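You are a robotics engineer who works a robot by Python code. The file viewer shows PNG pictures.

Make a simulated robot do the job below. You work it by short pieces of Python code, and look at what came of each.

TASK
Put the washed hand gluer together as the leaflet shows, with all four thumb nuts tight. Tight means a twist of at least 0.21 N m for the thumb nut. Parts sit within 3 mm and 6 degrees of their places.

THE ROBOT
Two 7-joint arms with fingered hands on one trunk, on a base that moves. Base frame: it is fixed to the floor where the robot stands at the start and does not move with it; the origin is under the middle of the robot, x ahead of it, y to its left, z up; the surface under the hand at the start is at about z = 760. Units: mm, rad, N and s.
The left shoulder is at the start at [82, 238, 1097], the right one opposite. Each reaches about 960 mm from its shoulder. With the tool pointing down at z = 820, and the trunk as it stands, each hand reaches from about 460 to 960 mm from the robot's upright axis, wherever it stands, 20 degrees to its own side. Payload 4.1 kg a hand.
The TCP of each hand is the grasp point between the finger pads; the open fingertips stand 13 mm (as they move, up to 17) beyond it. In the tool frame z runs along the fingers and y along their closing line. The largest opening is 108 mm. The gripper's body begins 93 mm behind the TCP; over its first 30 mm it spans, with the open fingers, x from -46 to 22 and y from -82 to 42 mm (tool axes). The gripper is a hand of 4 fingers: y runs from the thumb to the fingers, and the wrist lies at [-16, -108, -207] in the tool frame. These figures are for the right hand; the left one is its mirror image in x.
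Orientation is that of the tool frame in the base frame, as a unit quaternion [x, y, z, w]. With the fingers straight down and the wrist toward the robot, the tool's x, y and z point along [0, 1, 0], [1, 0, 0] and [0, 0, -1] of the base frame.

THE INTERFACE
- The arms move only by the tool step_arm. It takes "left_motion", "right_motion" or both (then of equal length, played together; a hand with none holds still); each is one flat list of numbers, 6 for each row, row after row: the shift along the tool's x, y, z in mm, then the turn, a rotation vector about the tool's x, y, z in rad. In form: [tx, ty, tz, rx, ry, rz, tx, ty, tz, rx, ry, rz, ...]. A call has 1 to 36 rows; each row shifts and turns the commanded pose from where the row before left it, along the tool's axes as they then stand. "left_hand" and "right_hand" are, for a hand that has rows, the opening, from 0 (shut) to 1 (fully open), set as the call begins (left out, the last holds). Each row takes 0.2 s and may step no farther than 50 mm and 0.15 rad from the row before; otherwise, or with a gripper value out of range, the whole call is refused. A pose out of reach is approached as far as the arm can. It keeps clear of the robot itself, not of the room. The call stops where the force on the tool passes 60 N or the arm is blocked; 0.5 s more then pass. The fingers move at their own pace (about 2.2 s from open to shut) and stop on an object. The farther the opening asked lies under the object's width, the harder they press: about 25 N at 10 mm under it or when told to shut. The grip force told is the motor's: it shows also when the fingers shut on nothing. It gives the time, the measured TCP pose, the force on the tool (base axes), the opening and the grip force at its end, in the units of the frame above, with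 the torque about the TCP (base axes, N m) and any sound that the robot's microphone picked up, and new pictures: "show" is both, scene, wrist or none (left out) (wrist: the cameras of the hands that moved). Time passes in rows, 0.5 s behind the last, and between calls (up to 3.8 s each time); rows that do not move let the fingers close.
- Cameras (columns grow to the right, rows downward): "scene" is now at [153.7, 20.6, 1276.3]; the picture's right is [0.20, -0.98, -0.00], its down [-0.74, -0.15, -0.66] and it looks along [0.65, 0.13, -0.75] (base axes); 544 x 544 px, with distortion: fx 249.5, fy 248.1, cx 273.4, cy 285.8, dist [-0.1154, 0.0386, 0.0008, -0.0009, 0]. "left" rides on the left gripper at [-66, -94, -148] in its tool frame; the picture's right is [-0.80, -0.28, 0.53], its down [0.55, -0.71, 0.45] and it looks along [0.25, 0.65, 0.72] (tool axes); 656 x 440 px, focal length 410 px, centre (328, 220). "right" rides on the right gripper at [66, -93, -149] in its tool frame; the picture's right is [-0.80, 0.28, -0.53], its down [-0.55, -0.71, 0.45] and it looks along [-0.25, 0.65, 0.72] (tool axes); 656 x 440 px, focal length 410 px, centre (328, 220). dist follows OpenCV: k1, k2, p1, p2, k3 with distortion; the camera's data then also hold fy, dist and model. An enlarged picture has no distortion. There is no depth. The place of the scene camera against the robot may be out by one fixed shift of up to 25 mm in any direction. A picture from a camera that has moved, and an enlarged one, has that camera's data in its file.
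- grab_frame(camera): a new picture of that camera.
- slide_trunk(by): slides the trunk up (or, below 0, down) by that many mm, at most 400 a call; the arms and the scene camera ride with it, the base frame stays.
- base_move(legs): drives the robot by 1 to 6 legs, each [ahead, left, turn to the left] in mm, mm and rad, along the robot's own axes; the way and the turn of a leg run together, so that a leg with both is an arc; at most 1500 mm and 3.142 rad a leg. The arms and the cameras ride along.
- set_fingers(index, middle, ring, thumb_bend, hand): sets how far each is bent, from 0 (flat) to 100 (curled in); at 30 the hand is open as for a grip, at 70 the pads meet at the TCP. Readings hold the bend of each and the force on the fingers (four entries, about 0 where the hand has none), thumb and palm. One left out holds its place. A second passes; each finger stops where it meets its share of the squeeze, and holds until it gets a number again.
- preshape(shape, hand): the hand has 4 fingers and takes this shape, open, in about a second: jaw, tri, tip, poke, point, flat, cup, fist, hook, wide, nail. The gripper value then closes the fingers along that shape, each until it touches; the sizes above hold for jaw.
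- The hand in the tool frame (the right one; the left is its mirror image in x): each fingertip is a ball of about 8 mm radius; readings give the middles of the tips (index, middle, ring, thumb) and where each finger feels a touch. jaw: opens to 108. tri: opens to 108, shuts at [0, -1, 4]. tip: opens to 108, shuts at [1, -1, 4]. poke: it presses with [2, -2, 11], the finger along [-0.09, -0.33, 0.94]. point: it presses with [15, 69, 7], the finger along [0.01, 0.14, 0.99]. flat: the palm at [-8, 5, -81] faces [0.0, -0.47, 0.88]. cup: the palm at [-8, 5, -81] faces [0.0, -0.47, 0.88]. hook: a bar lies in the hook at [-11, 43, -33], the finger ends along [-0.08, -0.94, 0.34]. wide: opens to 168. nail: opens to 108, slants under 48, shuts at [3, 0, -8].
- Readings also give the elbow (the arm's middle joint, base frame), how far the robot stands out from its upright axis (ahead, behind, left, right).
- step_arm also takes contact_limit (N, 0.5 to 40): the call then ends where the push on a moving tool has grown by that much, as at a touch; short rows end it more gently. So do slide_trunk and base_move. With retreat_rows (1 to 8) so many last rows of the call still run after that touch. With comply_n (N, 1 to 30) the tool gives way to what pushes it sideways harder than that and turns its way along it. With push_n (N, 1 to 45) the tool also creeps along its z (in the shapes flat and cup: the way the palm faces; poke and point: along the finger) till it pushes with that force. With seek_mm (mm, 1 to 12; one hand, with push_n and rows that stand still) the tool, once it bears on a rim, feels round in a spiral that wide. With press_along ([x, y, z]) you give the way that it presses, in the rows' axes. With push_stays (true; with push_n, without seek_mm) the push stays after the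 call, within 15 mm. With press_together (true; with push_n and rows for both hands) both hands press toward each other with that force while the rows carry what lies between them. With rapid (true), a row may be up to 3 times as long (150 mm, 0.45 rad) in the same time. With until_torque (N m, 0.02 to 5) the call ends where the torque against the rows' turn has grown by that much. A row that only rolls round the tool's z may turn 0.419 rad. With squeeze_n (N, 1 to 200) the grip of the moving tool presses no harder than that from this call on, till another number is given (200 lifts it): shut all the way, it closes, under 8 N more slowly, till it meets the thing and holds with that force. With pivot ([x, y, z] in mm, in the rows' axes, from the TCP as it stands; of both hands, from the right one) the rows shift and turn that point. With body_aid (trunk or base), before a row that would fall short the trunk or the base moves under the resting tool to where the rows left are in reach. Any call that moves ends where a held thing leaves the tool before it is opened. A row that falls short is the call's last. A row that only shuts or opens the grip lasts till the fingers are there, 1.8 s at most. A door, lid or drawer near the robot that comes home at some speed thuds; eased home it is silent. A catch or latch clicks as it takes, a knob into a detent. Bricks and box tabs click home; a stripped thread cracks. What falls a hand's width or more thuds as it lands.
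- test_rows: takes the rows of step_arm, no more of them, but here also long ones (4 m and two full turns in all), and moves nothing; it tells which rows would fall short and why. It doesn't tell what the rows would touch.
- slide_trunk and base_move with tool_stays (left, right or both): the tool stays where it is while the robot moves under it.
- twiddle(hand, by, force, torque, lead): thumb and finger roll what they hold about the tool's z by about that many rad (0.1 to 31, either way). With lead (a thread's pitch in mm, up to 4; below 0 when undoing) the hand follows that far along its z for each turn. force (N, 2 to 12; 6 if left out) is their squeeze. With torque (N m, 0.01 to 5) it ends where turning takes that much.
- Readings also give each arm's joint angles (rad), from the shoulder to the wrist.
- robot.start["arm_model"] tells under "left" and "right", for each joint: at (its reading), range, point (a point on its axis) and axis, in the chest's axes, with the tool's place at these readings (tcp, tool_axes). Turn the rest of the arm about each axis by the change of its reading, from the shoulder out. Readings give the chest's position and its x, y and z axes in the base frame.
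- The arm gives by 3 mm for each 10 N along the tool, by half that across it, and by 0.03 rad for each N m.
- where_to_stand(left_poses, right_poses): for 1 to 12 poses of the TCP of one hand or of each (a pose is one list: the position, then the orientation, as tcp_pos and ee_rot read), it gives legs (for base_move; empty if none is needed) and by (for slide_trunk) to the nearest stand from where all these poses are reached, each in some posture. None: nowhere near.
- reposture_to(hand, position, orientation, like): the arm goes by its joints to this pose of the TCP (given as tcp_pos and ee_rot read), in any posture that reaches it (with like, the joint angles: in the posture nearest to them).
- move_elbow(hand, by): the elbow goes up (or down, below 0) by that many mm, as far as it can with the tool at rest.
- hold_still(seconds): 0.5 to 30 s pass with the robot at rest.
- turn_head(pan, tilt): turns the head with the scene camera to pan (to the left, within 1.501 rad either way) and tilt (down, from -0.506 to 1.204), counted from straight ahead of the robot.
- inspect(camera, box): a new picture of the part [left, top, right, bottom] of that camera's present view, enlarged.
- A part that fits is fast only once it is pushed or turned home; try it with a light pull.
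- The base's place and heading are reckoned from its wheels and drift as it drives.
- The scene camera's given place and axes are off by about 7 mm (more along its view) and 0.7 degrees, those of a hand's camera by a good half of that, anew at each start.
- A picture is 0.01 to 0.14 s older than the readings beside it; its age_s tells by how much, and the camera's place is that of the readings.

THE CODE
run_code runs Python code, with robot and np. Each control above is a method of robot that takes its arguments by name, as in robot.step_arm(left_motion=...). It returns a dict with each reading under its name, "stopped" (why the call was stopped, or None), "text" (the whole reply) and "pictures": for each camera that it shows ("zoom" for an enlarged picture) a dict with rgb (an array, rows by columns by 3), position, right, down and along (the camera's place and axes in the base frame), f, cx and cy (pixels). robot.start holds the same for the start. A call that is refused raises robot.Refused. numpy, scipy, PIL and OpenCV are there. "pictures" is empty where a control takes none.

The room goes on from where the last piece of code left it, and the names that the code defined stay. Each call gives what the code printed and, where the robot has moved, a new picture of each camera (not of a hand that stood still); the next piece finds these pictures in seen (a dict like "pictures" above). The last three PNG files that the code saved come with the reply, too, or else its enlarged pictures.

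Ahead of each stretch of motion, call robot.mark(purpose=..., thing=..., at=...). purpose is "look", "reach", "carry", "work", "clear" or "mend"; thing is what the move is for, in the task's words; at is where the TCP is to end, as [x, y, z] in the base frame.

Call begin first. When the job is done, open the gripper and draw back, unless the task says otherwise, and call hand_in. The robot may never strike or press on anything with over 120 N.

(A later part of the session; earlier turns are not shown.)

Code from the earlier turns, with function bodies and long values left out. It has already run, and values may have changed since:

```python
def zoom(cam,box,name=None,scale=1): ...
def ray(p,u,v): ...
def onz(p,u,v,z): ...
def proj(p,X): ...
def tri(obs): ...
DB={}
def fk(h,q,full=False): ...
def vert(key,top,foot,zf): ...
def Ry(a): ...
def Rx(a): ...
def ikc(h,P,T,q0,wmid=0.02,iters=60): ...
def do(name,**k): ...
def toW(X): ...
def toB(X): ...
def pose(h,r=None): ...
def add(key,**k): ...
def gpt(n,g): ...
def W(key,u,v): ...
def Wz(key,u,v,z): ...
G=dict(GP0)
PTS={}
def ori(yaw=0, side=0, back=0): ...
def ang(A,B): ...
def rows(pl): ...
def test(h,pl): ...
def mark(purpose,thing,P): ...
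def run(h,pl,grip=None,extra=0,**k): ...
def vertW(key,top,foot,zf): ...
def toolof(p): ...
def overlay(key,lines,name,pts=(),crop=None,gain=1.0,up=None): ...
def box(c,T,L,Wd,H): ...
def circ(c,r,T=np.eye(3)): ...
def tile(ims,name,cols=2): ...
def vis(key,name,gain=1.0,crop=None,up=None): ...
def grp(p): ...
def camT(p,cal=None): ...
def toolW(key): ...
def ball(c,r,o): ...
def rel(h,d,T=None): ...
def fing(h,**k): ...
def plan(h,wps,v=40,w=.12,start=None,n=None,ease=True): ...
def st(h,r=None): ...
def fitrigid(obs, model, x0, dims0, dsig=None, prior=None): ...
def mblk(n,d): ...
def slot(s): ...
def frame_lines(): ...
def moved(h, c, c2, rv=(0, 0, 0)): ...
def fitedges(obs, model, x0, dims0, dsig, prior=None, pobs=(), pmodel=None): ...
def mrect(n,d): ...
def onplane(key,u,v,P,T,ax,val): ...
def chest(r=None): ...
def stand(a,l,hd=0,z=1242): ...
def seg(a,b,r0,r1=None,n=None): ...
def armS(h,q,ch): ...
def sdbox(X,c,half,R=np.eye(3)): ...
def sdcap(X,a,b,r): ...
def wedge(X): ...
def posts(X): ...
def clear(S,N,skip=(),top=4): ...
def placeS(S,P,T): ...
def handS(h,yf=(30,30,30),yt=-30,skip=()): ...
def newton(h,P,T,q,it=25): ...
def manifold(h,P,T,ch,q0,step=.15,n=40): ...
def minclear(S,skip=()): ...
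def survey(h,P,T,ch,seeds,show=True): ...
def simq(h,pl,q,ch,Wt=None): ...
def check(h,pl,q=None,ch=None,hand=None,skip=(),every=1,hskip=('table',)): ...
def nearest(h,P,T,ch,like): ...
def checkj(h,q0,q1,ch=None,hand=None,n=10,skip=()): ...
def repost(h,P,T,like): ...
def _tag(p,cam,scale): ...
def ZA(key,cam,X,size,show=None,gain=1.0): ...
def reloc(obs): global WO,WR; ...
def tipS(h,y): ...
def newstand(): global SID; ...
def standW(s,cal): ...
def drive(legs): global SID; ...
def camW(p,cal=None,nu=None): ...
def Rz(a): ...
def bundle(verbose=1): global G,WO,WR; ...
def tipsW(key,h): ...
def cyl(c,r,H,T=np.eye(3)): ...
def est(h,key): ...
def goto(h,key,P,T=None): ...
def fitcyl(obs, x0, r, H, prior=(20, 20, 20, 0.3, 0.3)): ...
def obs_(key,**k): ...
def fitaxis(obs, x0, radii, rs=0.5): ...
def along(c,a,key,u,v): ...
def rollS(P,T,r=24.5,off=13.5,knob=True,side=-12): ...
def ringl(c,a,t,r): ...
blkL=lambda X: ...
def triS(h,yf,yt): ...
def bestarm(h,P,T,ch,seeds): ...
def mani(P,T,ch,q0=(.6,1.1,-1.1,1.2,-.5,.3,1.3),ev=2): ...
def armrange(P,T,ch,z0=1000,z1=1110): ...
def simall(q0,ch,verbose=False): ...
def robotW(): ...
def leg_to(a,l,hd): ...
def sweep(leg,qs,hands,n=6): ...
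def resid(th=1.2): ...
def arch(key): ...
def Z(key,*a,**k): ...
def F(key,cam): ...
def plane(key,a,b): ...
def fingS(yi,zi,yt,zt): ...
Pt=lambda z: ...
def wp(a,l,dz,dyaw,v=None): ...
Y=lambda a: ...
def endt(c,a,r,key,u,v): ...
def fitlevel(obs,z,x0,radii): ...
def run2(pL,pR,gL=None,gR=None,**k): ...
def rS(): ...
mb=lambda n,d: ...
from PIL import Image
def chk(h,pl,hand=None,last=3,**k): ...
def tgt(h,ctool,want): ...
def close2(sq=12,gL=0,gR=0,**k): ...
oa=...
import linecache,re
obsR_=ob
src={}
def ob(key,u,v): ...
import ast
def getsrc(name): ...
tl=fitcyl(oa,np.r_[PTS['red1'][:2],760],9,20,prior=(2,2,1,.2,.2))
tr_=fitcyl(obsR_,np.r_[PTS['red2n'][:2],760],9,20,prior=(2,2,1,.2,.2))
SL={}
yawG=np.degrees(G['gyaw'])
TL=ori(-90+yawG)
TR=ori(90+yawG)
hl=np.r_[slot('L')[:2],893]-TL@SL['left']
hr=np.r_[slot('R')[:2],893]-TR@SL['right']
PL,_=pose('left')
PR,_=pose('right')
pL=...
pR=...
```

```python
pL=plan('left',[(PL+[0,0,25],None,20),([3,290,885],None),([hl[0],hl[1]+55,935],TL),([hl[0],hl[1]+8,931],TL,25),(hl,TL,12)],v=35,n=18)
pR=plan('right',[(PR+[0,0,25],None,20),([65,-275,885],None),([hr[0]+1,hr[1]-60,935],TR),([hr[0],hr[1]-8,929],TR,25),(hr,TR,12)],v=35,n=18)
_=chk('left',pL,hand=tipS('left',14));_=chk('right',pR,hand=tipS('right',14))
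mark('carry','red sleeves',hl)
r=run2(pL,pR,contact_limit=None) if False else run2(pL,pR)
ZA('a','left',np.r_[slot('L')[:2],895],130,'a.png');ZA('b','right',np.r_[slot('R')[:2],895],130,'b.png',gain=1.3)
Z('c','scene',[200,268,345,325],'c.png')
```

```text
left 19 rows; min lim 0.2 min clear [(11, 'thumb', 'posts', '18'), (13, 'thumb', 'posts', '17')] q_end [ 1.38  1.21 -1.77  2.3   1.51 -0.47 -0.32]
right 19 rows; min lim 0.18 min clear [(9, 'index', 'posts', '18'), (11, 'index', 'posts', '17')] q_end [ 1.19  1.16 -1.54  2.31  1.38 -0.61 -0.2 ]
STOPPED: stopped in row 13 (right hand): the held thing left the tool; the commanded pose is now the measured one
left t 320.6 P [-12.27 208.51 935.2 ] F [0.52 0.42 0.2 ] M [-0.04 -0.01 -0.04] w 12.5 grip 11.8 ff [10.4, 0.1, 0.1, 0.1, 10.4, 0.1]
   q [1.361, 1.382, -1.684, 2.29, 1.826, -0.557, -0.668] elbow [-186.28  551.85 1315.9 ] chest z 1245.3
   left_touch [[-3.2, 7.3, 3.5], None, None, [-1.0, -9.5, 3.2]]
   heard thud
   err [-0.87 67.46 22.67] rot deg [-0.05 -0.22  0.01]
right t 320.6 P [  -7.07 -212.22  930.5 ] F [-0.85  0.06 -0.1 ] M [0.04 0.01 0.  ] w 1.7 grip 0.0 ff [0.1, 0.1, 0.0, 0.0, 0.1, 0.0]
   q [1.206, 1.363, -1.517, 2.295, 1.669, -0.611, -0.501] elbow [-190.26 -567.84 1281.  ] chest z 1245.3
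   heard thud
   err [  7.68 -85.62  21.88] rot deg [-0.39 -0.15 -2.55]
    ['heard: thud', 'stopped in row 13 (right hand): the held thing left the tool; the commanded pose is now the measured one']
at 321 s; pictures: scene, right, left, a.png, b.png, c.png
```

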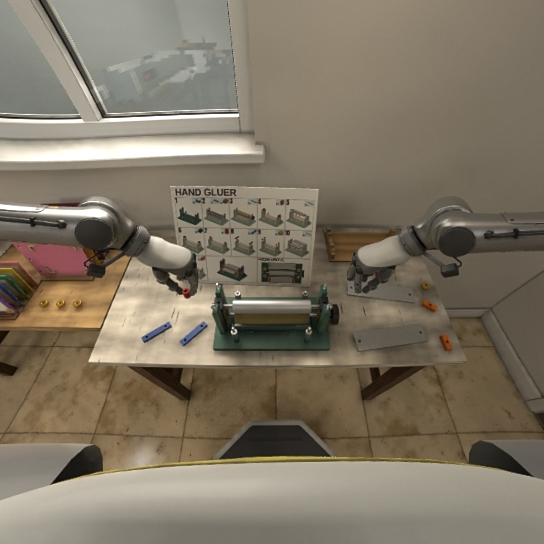

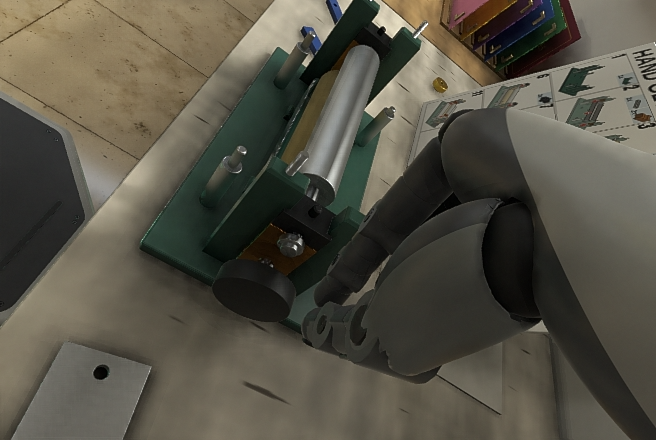

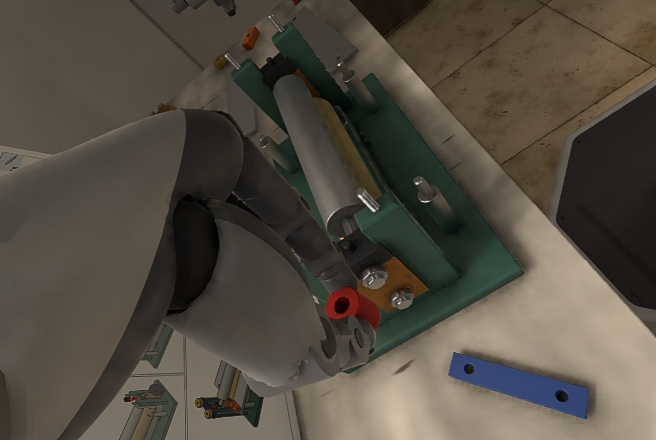

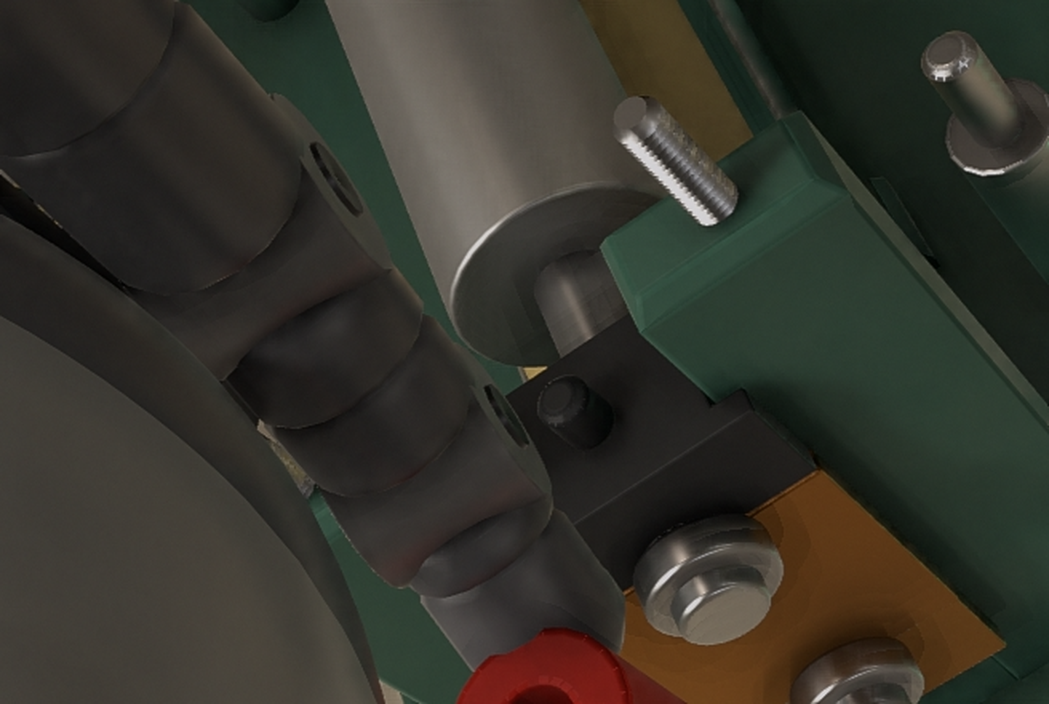

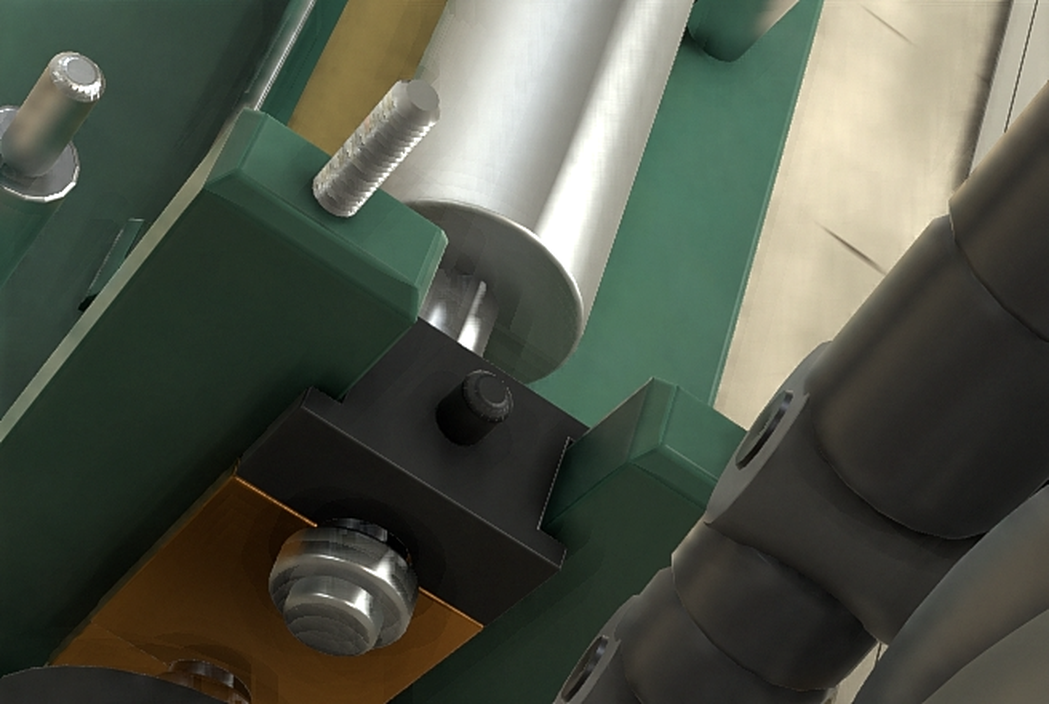

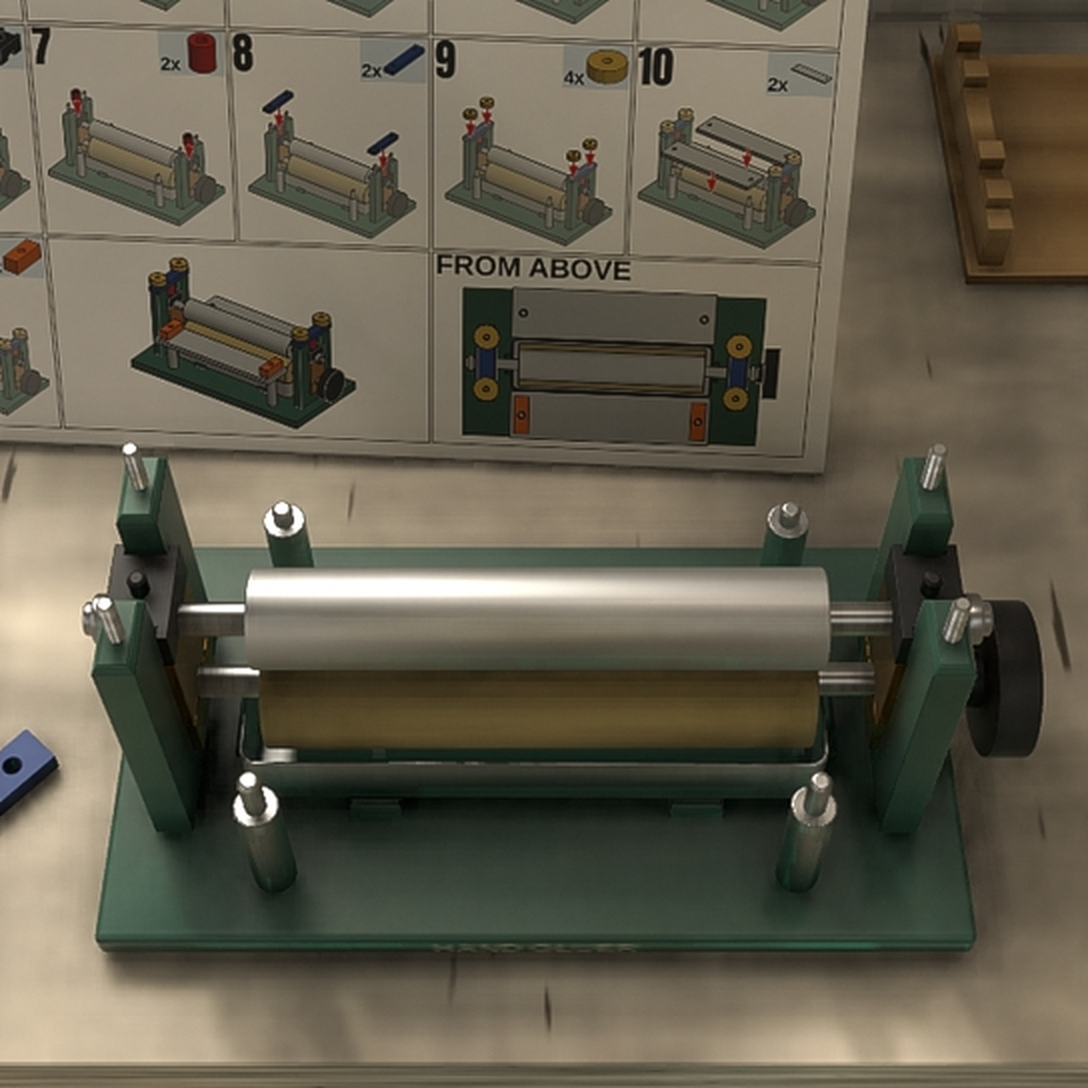

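```python
mark('mend','red sleeve (ease the pinch)',pose('left')[0])
r=run('left',[pose('left')],extra=1,squeeze_n=6)
print(r['left_fingertips'])
r2_=robot.grab_frame(camera='scene')
Image.fromarray(r2_['pictures']['scene']['rgb']).resize((1088,1088),Image.LANCZOS).save('c.png')
P,T=pose('left')
ZA('a','left',P+[0,0,-8],110,'a.png')
Z('b','scene',[330,215,480,365],'b.png')
```

```text
left t 321.5 P [-11.26 210.03 934.3 ] F [-0.29 -1.62  0.1 ] M [-0.01  0.05 -0.01] w 13.8 grip 7.0 ff [6.4, 0.0, 0.0, 0.1, 6.4, 0.1]
   q [1.36, 1.381, -1.682, 2.286, 1.827, -0.559, -0.67] elbow [-186.13  551.46 1311.4 ] chest z 1244.9
   left_touch [[-0.2, 7.1, 4.1], None, None, [0.1, -9.8, 2.7]]
   err [ 1.01  1.52 -0.9 ] rot deg [ 0.02  0.11 -0.  ]
    ["left joints allow a turn about the tool's z of: [3.316, -0.175]"]
[[-1.2, 11.8, 4.0], [9.5, -2.3, -62.9], [28.0, -3.9, -70.9], [0.0, -15.6, 1.8]]
at 322 s; pictures: scene, c.png, a.png, b.png
```

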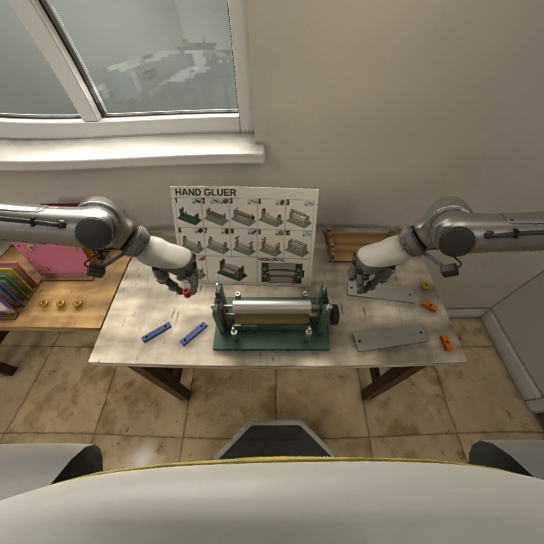

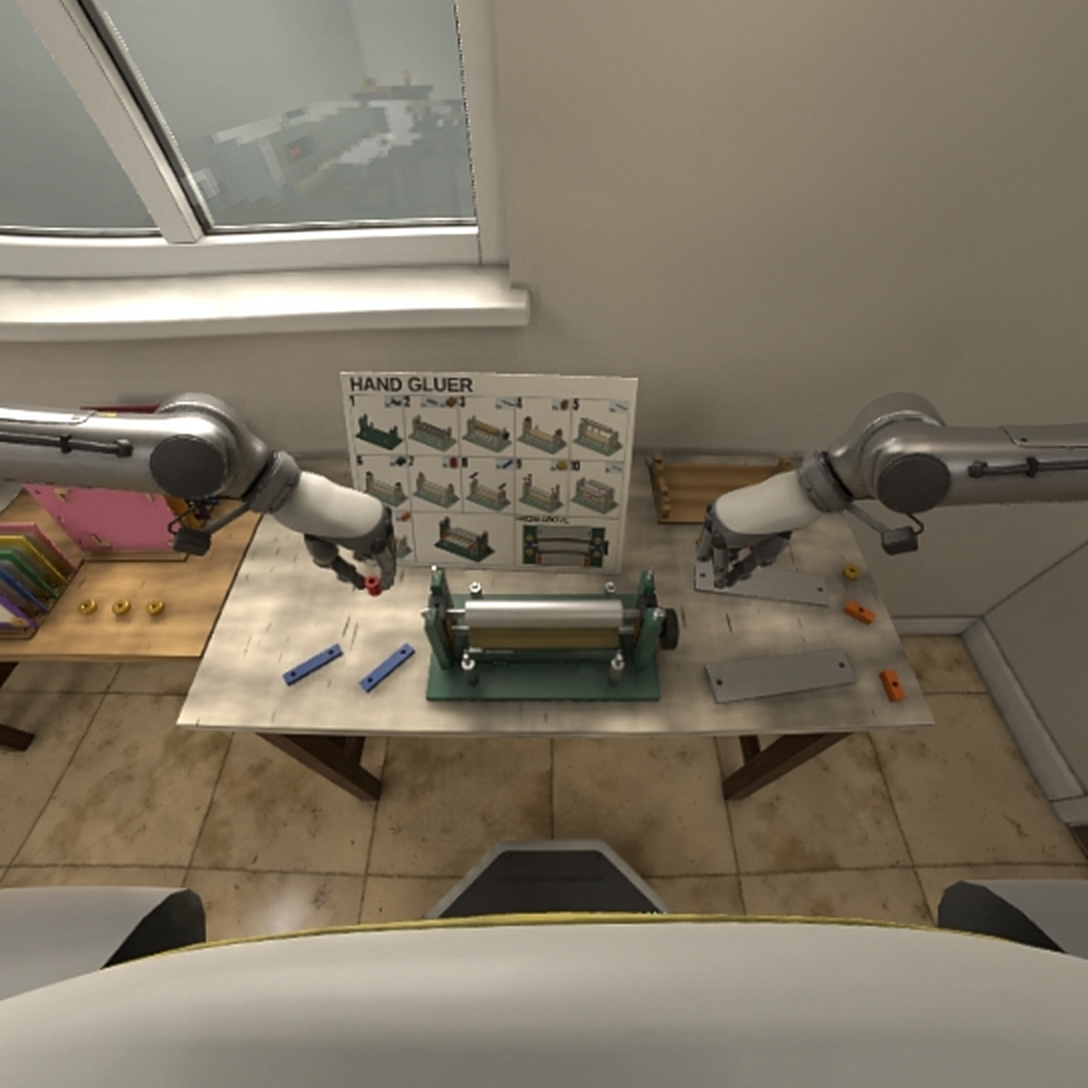

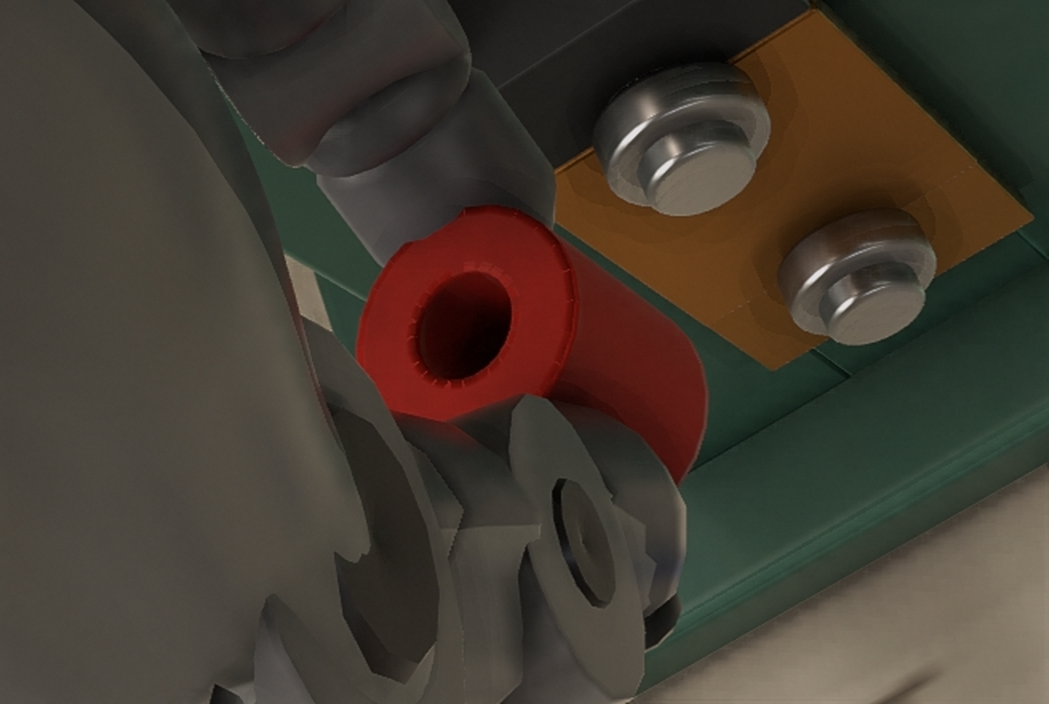

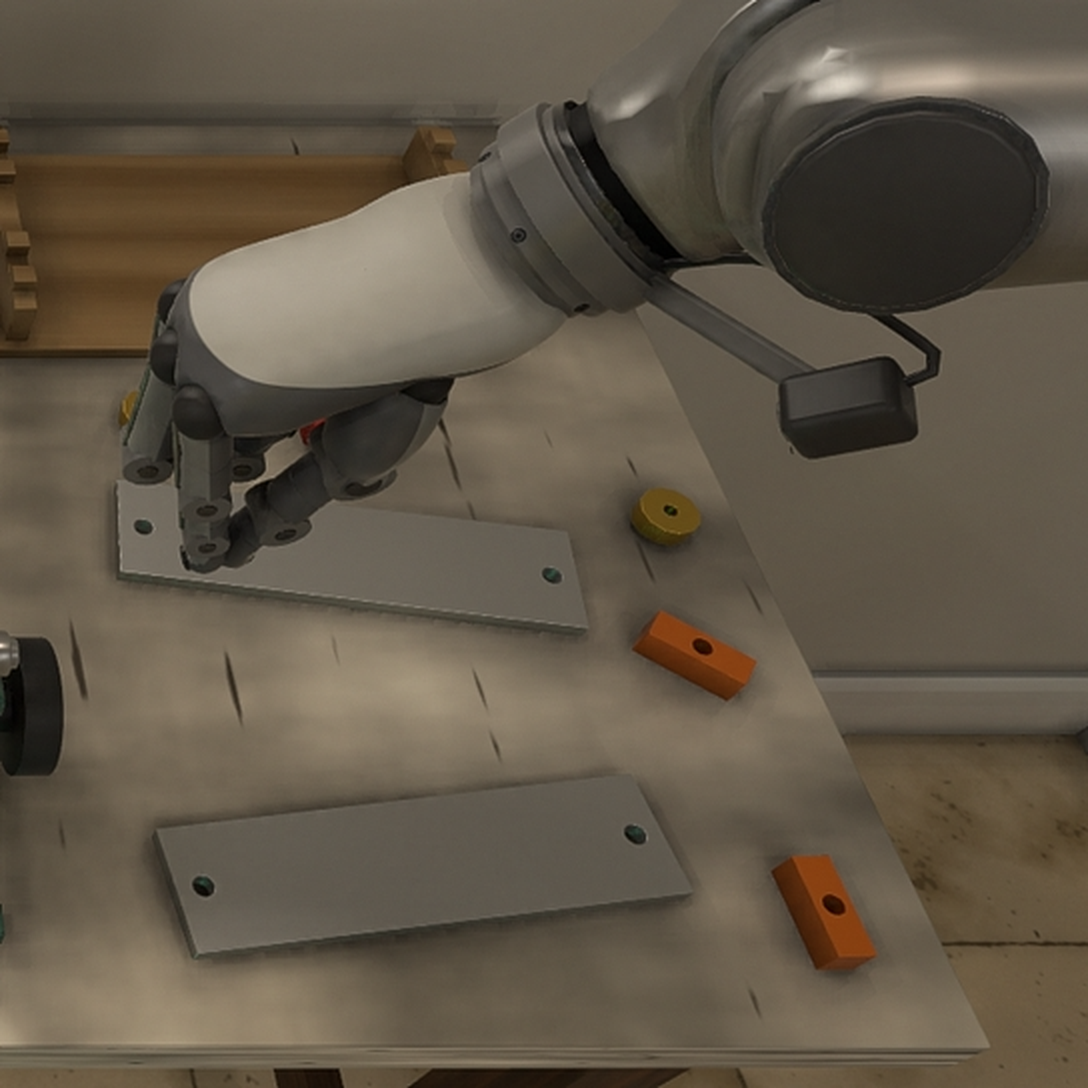

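```python
X=Wz('b',314,433,772);print('fallen near',X.round(1))
Z('or','scene',[405,275,465,360],'c.png')
PL,_=pose('left');PR,_=pose('right')
pL=plan('left',[([hl[0],hl[1]+8,930],TL,25),(hl,TL,12)],v=30,n=9)
pR=plan('right',[([X[0]-15,X[1],850],ori(80))],v=35,n=9)
_=chk('left',pL,hand=tipS('left',14));_=chk('right',pR,hand=tipS('right',30))
mark('carry','red sleeve',hl)
r=run2(pL,pR,None,0.45,squeeze_n=7)
ZA('a','left',np.r_[slot('L')[:2],895],130,'a.png');ZA('b','right',X,110,'b.png',gain=1.3)
```

```text
fallen near [ 164.8 -345.4  772. ]
left 10 rows; min lim 0.2 min clear [(11, 'thumb', 'posts', '9'), (13, 'thumb', 'posts', '8')] q_end [ 1.36  1.21 -1.74  2.29  1.51 -0.49 -0.33]
right 10 rows; min lim 0.22 min clear [(47, 'index', 'posts', '0'), (49, 'index', 'posts', '1')] q_end [ 1.06  1.16 -1.34  1.49  2.15 -0.86 -1.19]
left t 324.0 P [-13.09 139.86 912.4 ] F [ 0.99  0.98 -0.6 ] M [0.   0.01 0.  ] w 12.5 grip 7.2 ff [6.1, 0.0, 0.0, 0.0, 6.1, 0.0]
   q [1.358, 1.211, -1.744, 2.302, 1.491, -0.48, -0.312] elbow [-137.64  520.34 1288.9 ] chest z 1244.9
   left_touch [[-1.7, 7.3, 4.4], None, None, [0.5, -10.0, 3.4]]
   err [-1.7  -1.18 -0.13] rot deg [-0.02 -0.11  0.01]
right t 324.0 P [ 148.97 -347.53  848.9 ] F [-0.75 -0.21  0.4 ] M [0.   0.   0.04] w 48.8 grip 0.1 ff [0.0, 0.0, 0.0, 0.1, 0.0, 0.0]
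   q [1.044, 1.157, -1.319, 1.485, 2.143, -0.873, -1.19] elbow [-151.7  -536.86 1211.7 ] chest z 1244.9
   err [-0.85 -2.1  -1.1 ] rot deg [0.18 0.19 0.06]
at 324 s; pictures: scene, right, left, c.png, a.png, b.png
```

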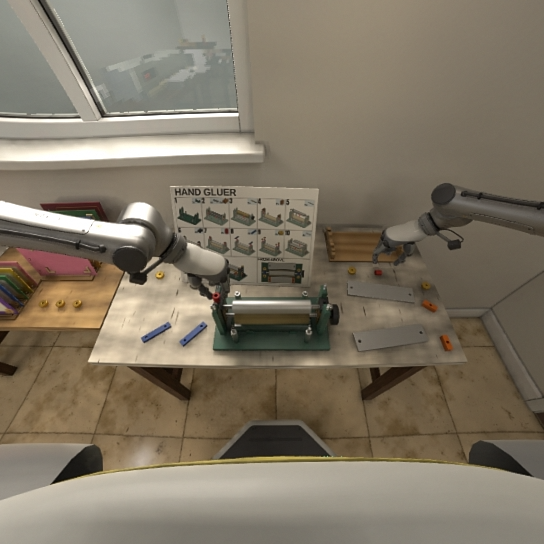

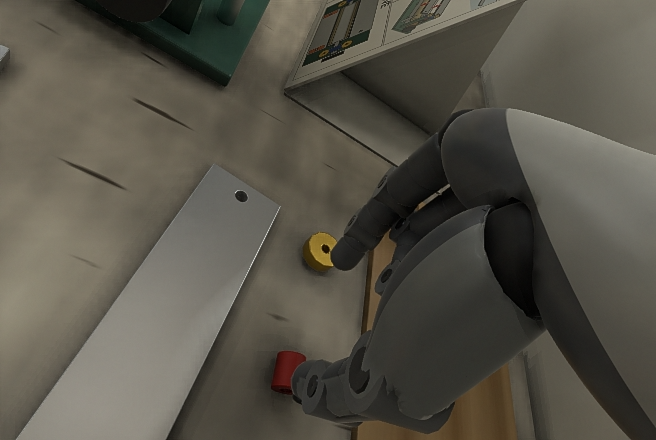

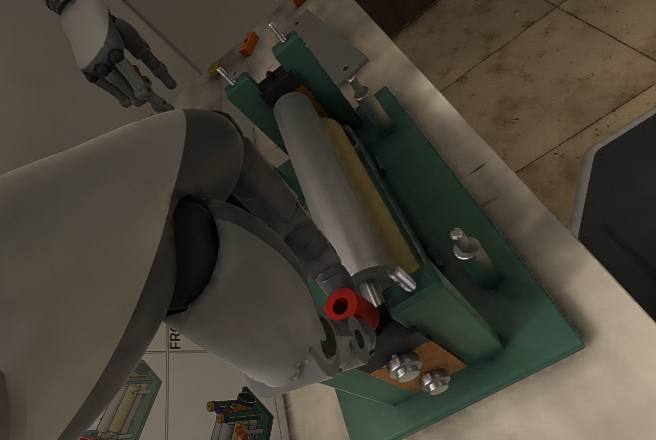

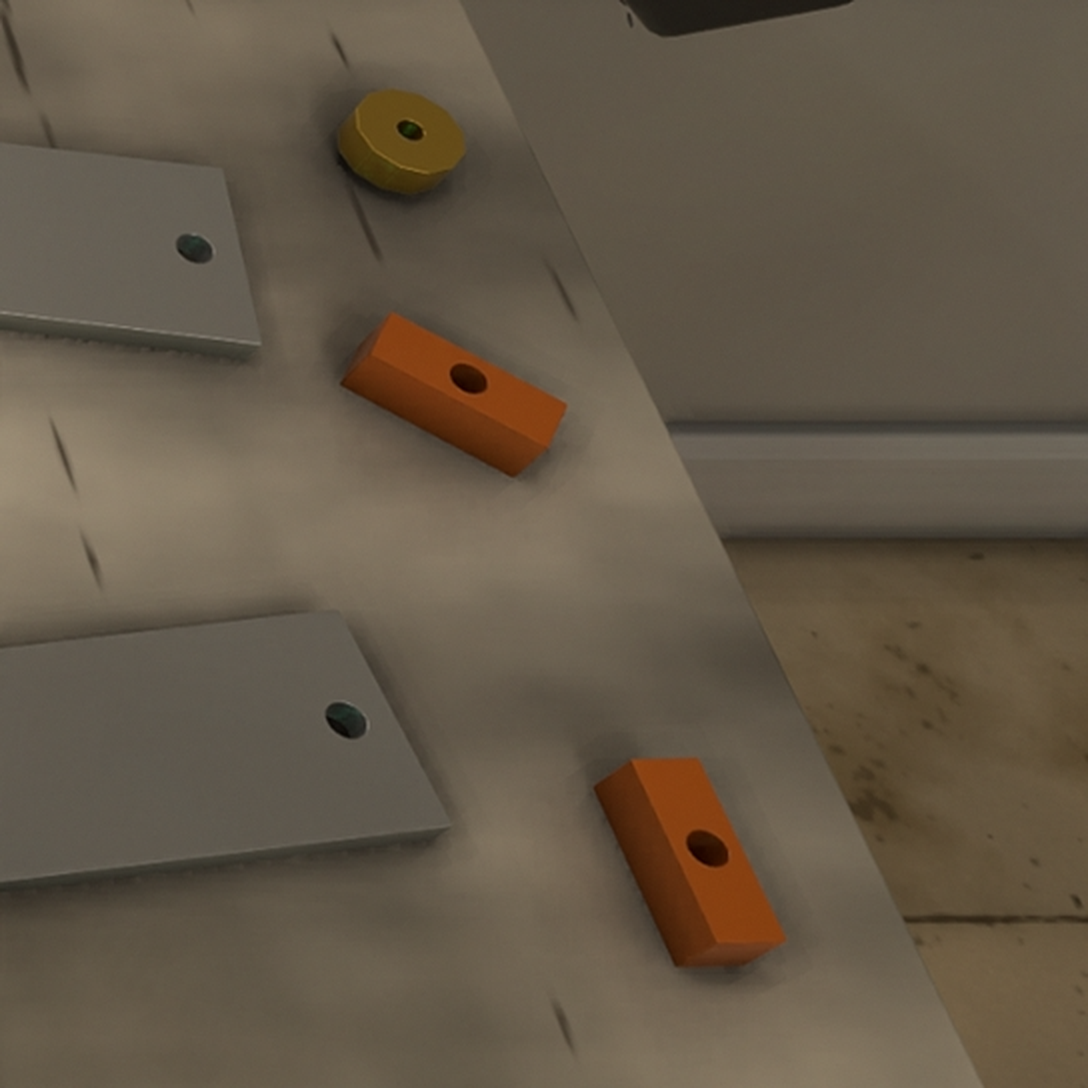

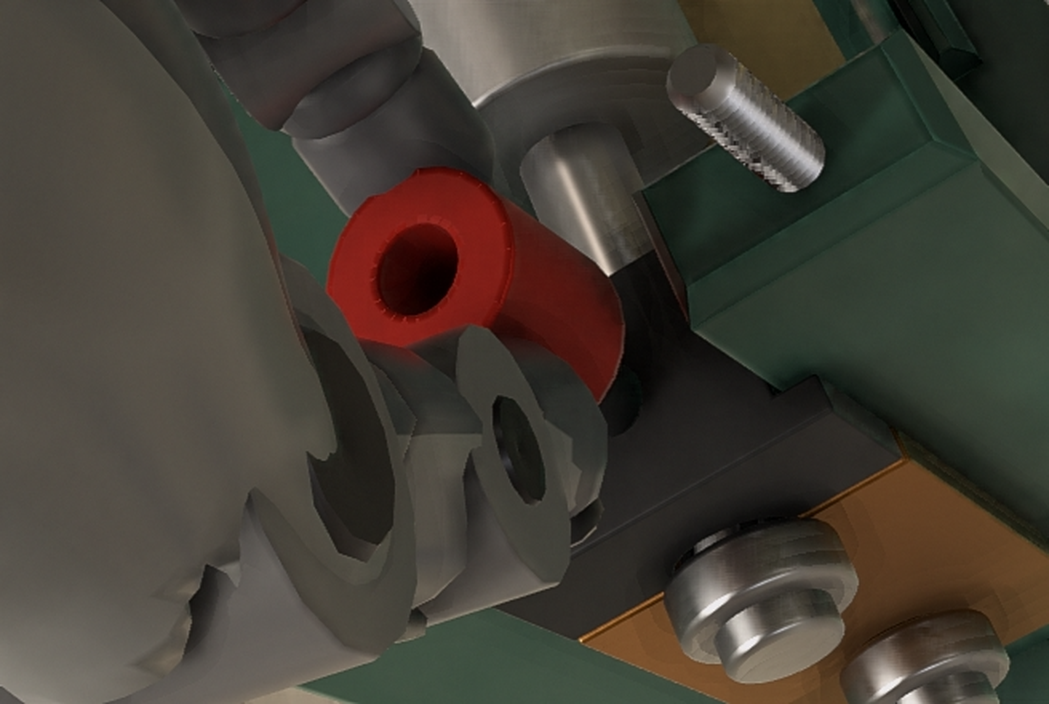

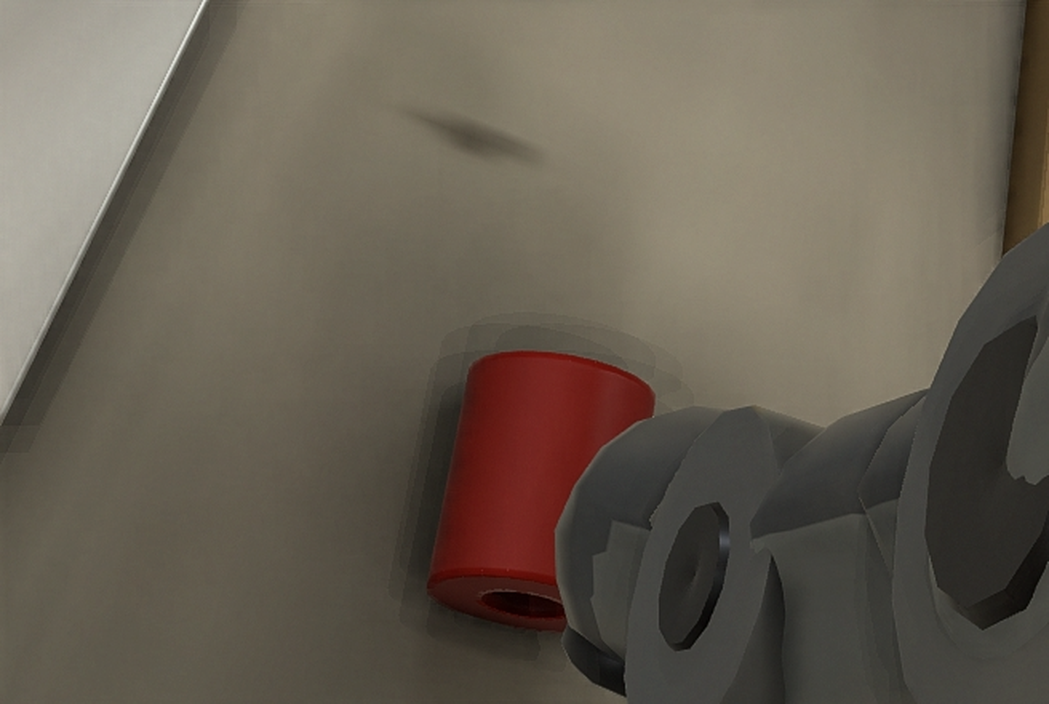

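```python
add('or',or1=(468,378),or2=(708,848),nut2=(410,130),p1b=(195,248),p2b=(346,720))
Z('a2','left',[200,0,560,300],'a.png')
ZA('s','scene',np.r_[slot('L')[:2],895],90,'b.png',gain=1.2)
ZA('s2','scene',X,90,'c.png',gain=1.3)
```

```text
at 324 s; pictures: a.png, b.png, c.png
```

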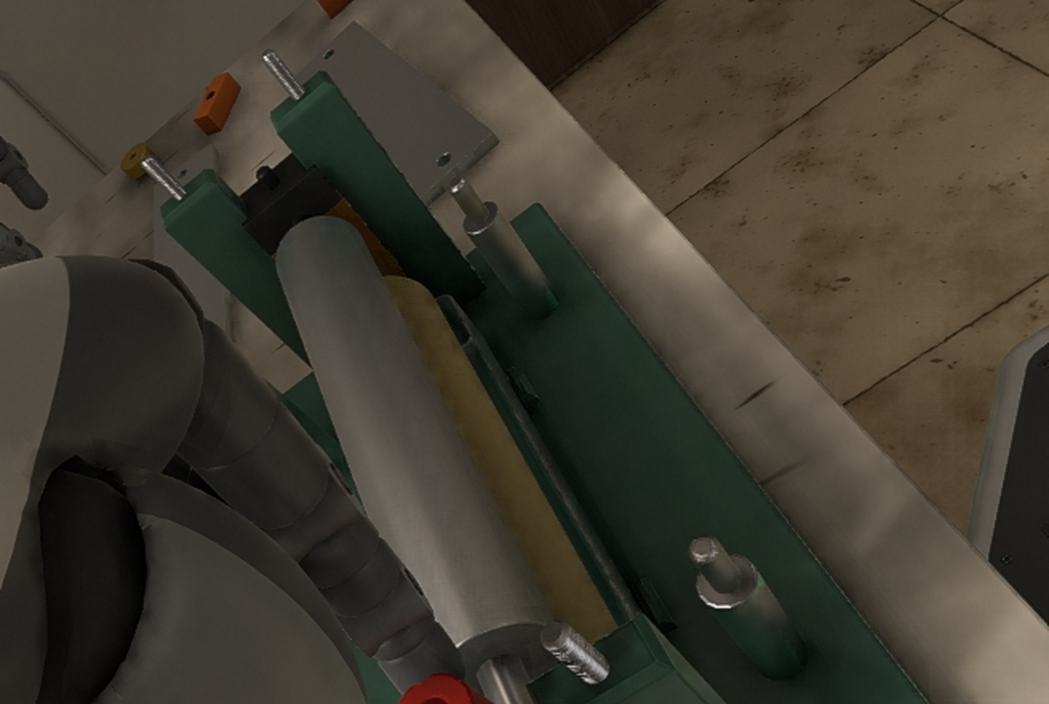

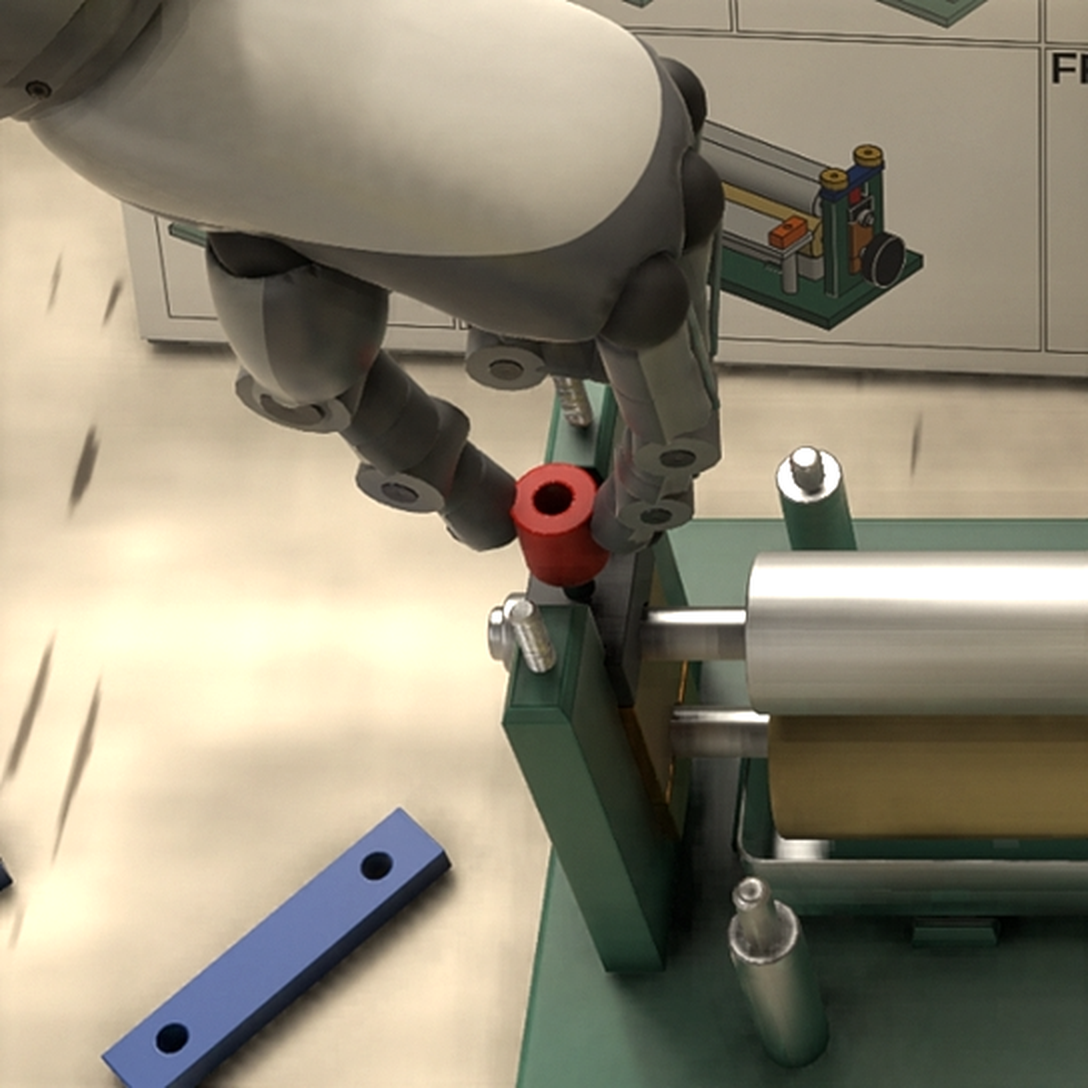

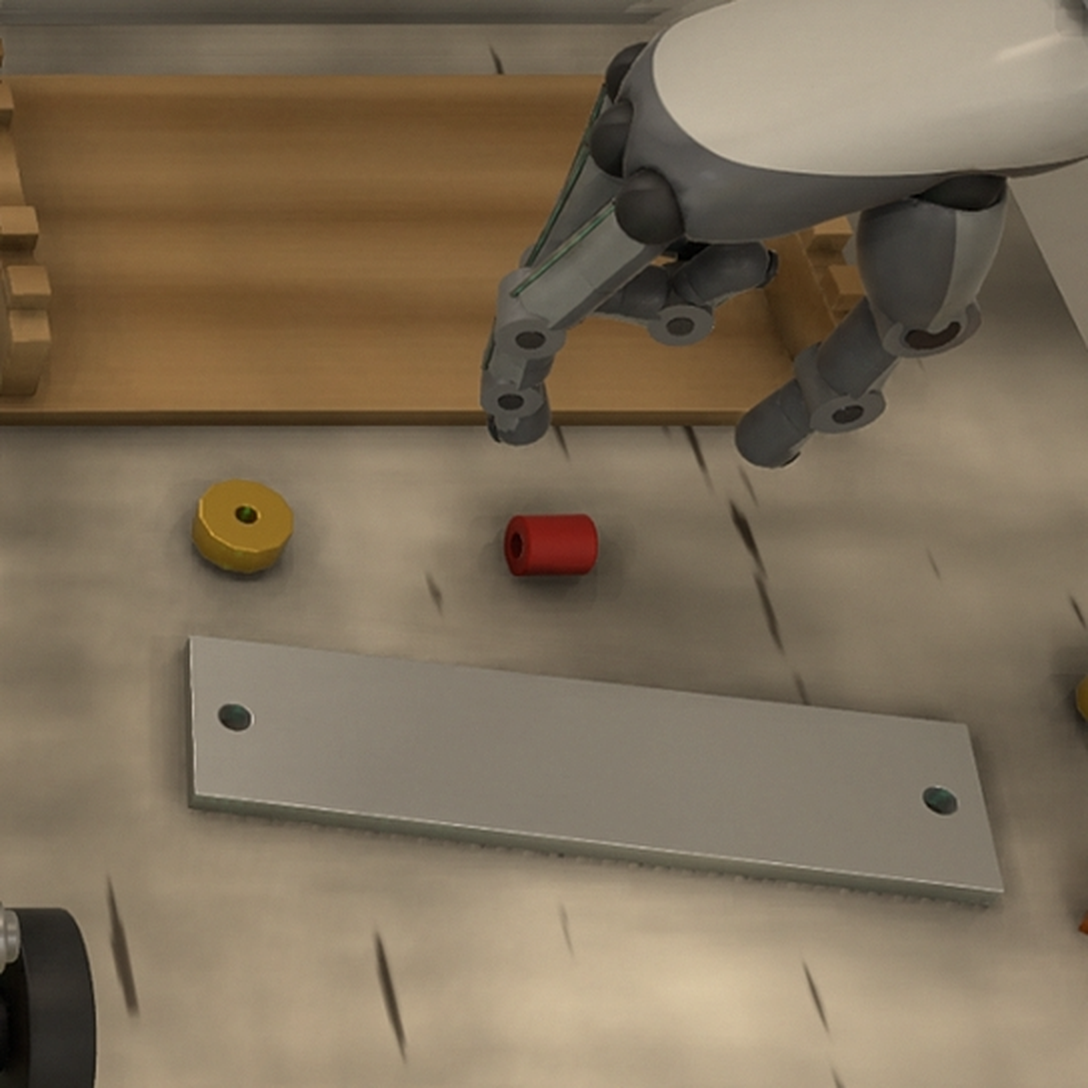

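```python
add('a',stud_LF=(693,70))
add('a2',stud_RF=(268,54),stud_RB=(147,162),pin_RF=(457,185),pin_LF=(704,548),stud_LF=(553,633),p2a=(444,160))
add('s',stud_LF=(521,607),pin_LB=(804,456),pin_LF=(750,889),b2a=(172,1038),b2b=(376,865))
add('s2',nut1=(245,514),p1a=(235,717),p1b=(940,800))
bundle(0)
oa=[('a','top',[(442,167),(328,288),(514,250),(490,188),(505,305),(345,232)]),('a','hole',[(417,269)]),('a','bot',[(624,330),(614,375),(618,300)]),('a','side',[(530,220),(590,263)]),
    ('s','hole',[(553,497)]),('s','top',[(555,463),(512,500),(553,532),(595,497)]),('s','bot',[(565,586),(535,574),(595,574)])]
t=fitcyl(oa,np.r_[slot('L')[:2],893],9,20,prior=(3,3,3,.2,.2))
print(PTS['bpL'],slot('L'))
```

```text
bottom [-11.57 142.02 893.53] tilt [ 1.29 -0.42] sd [0.17 0.25 0.22] [0.81 0.55] res [ 0.13 -0.04  0.01  0.08  0.17 -0.09 -0.02  0.19 -0.12  0.04 -0.1  -0.01 -0.15 -0.11 -0.02 -0.05 -0.02 -0.47 -0.52 -0.41 -0.39  0.16 -0.05 -0.19]
[-11.35 142.77 885.33] [-11.4  142.83]
at 324 s; pictures: none, as the robot has not moved
```

```python
PL,TLc=pose('left')
d=np.array([0.2,0.75,0])
pL=plan('left',[(PL+d+[0,0,-4],None),(PL+d+[0,0,-17.5],None)],v=4,ease=False)
r=run('left',pL,contact_limit=3)
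print('went',(pose('left')[0]-PL).round(1))
ZA('a','left',np.r_[slot('L')[:2],890],130,'a.png')
ZA('s','scene',np.r_[slot('L')[:2],895],90,'b.png',gain=1.2)
```

```text
left t 325.5 P [-11.14 139.87 895.3 ] F [0.39 0.37 1.8 ] M [-0.01  0.    0.04] w 14.2 grip 7.3 ff [6.1, 0.0, 0.0, 0.1, 6.4, 0.0]
   q [1.325, 1.192, -1.751, 2.279, 1.452, -0.464, -0.309] elbow [-133.71  515.42 1278.6 ] chest z 1244.9
   left_touch [[-0.9, 5.4, 4.2], None, None, [0.5, -9.9, 2.9]]
   err [ 1.77 -0.76  0.4 ] rot deg [-0.  0.  0.]
    ["left joints allow a turn about the tool's z of: [4.014, 0.0]"]
went [  2.   -0.  -17.1]
at 325 s; pictures: scene, left, a.png, b.png
```

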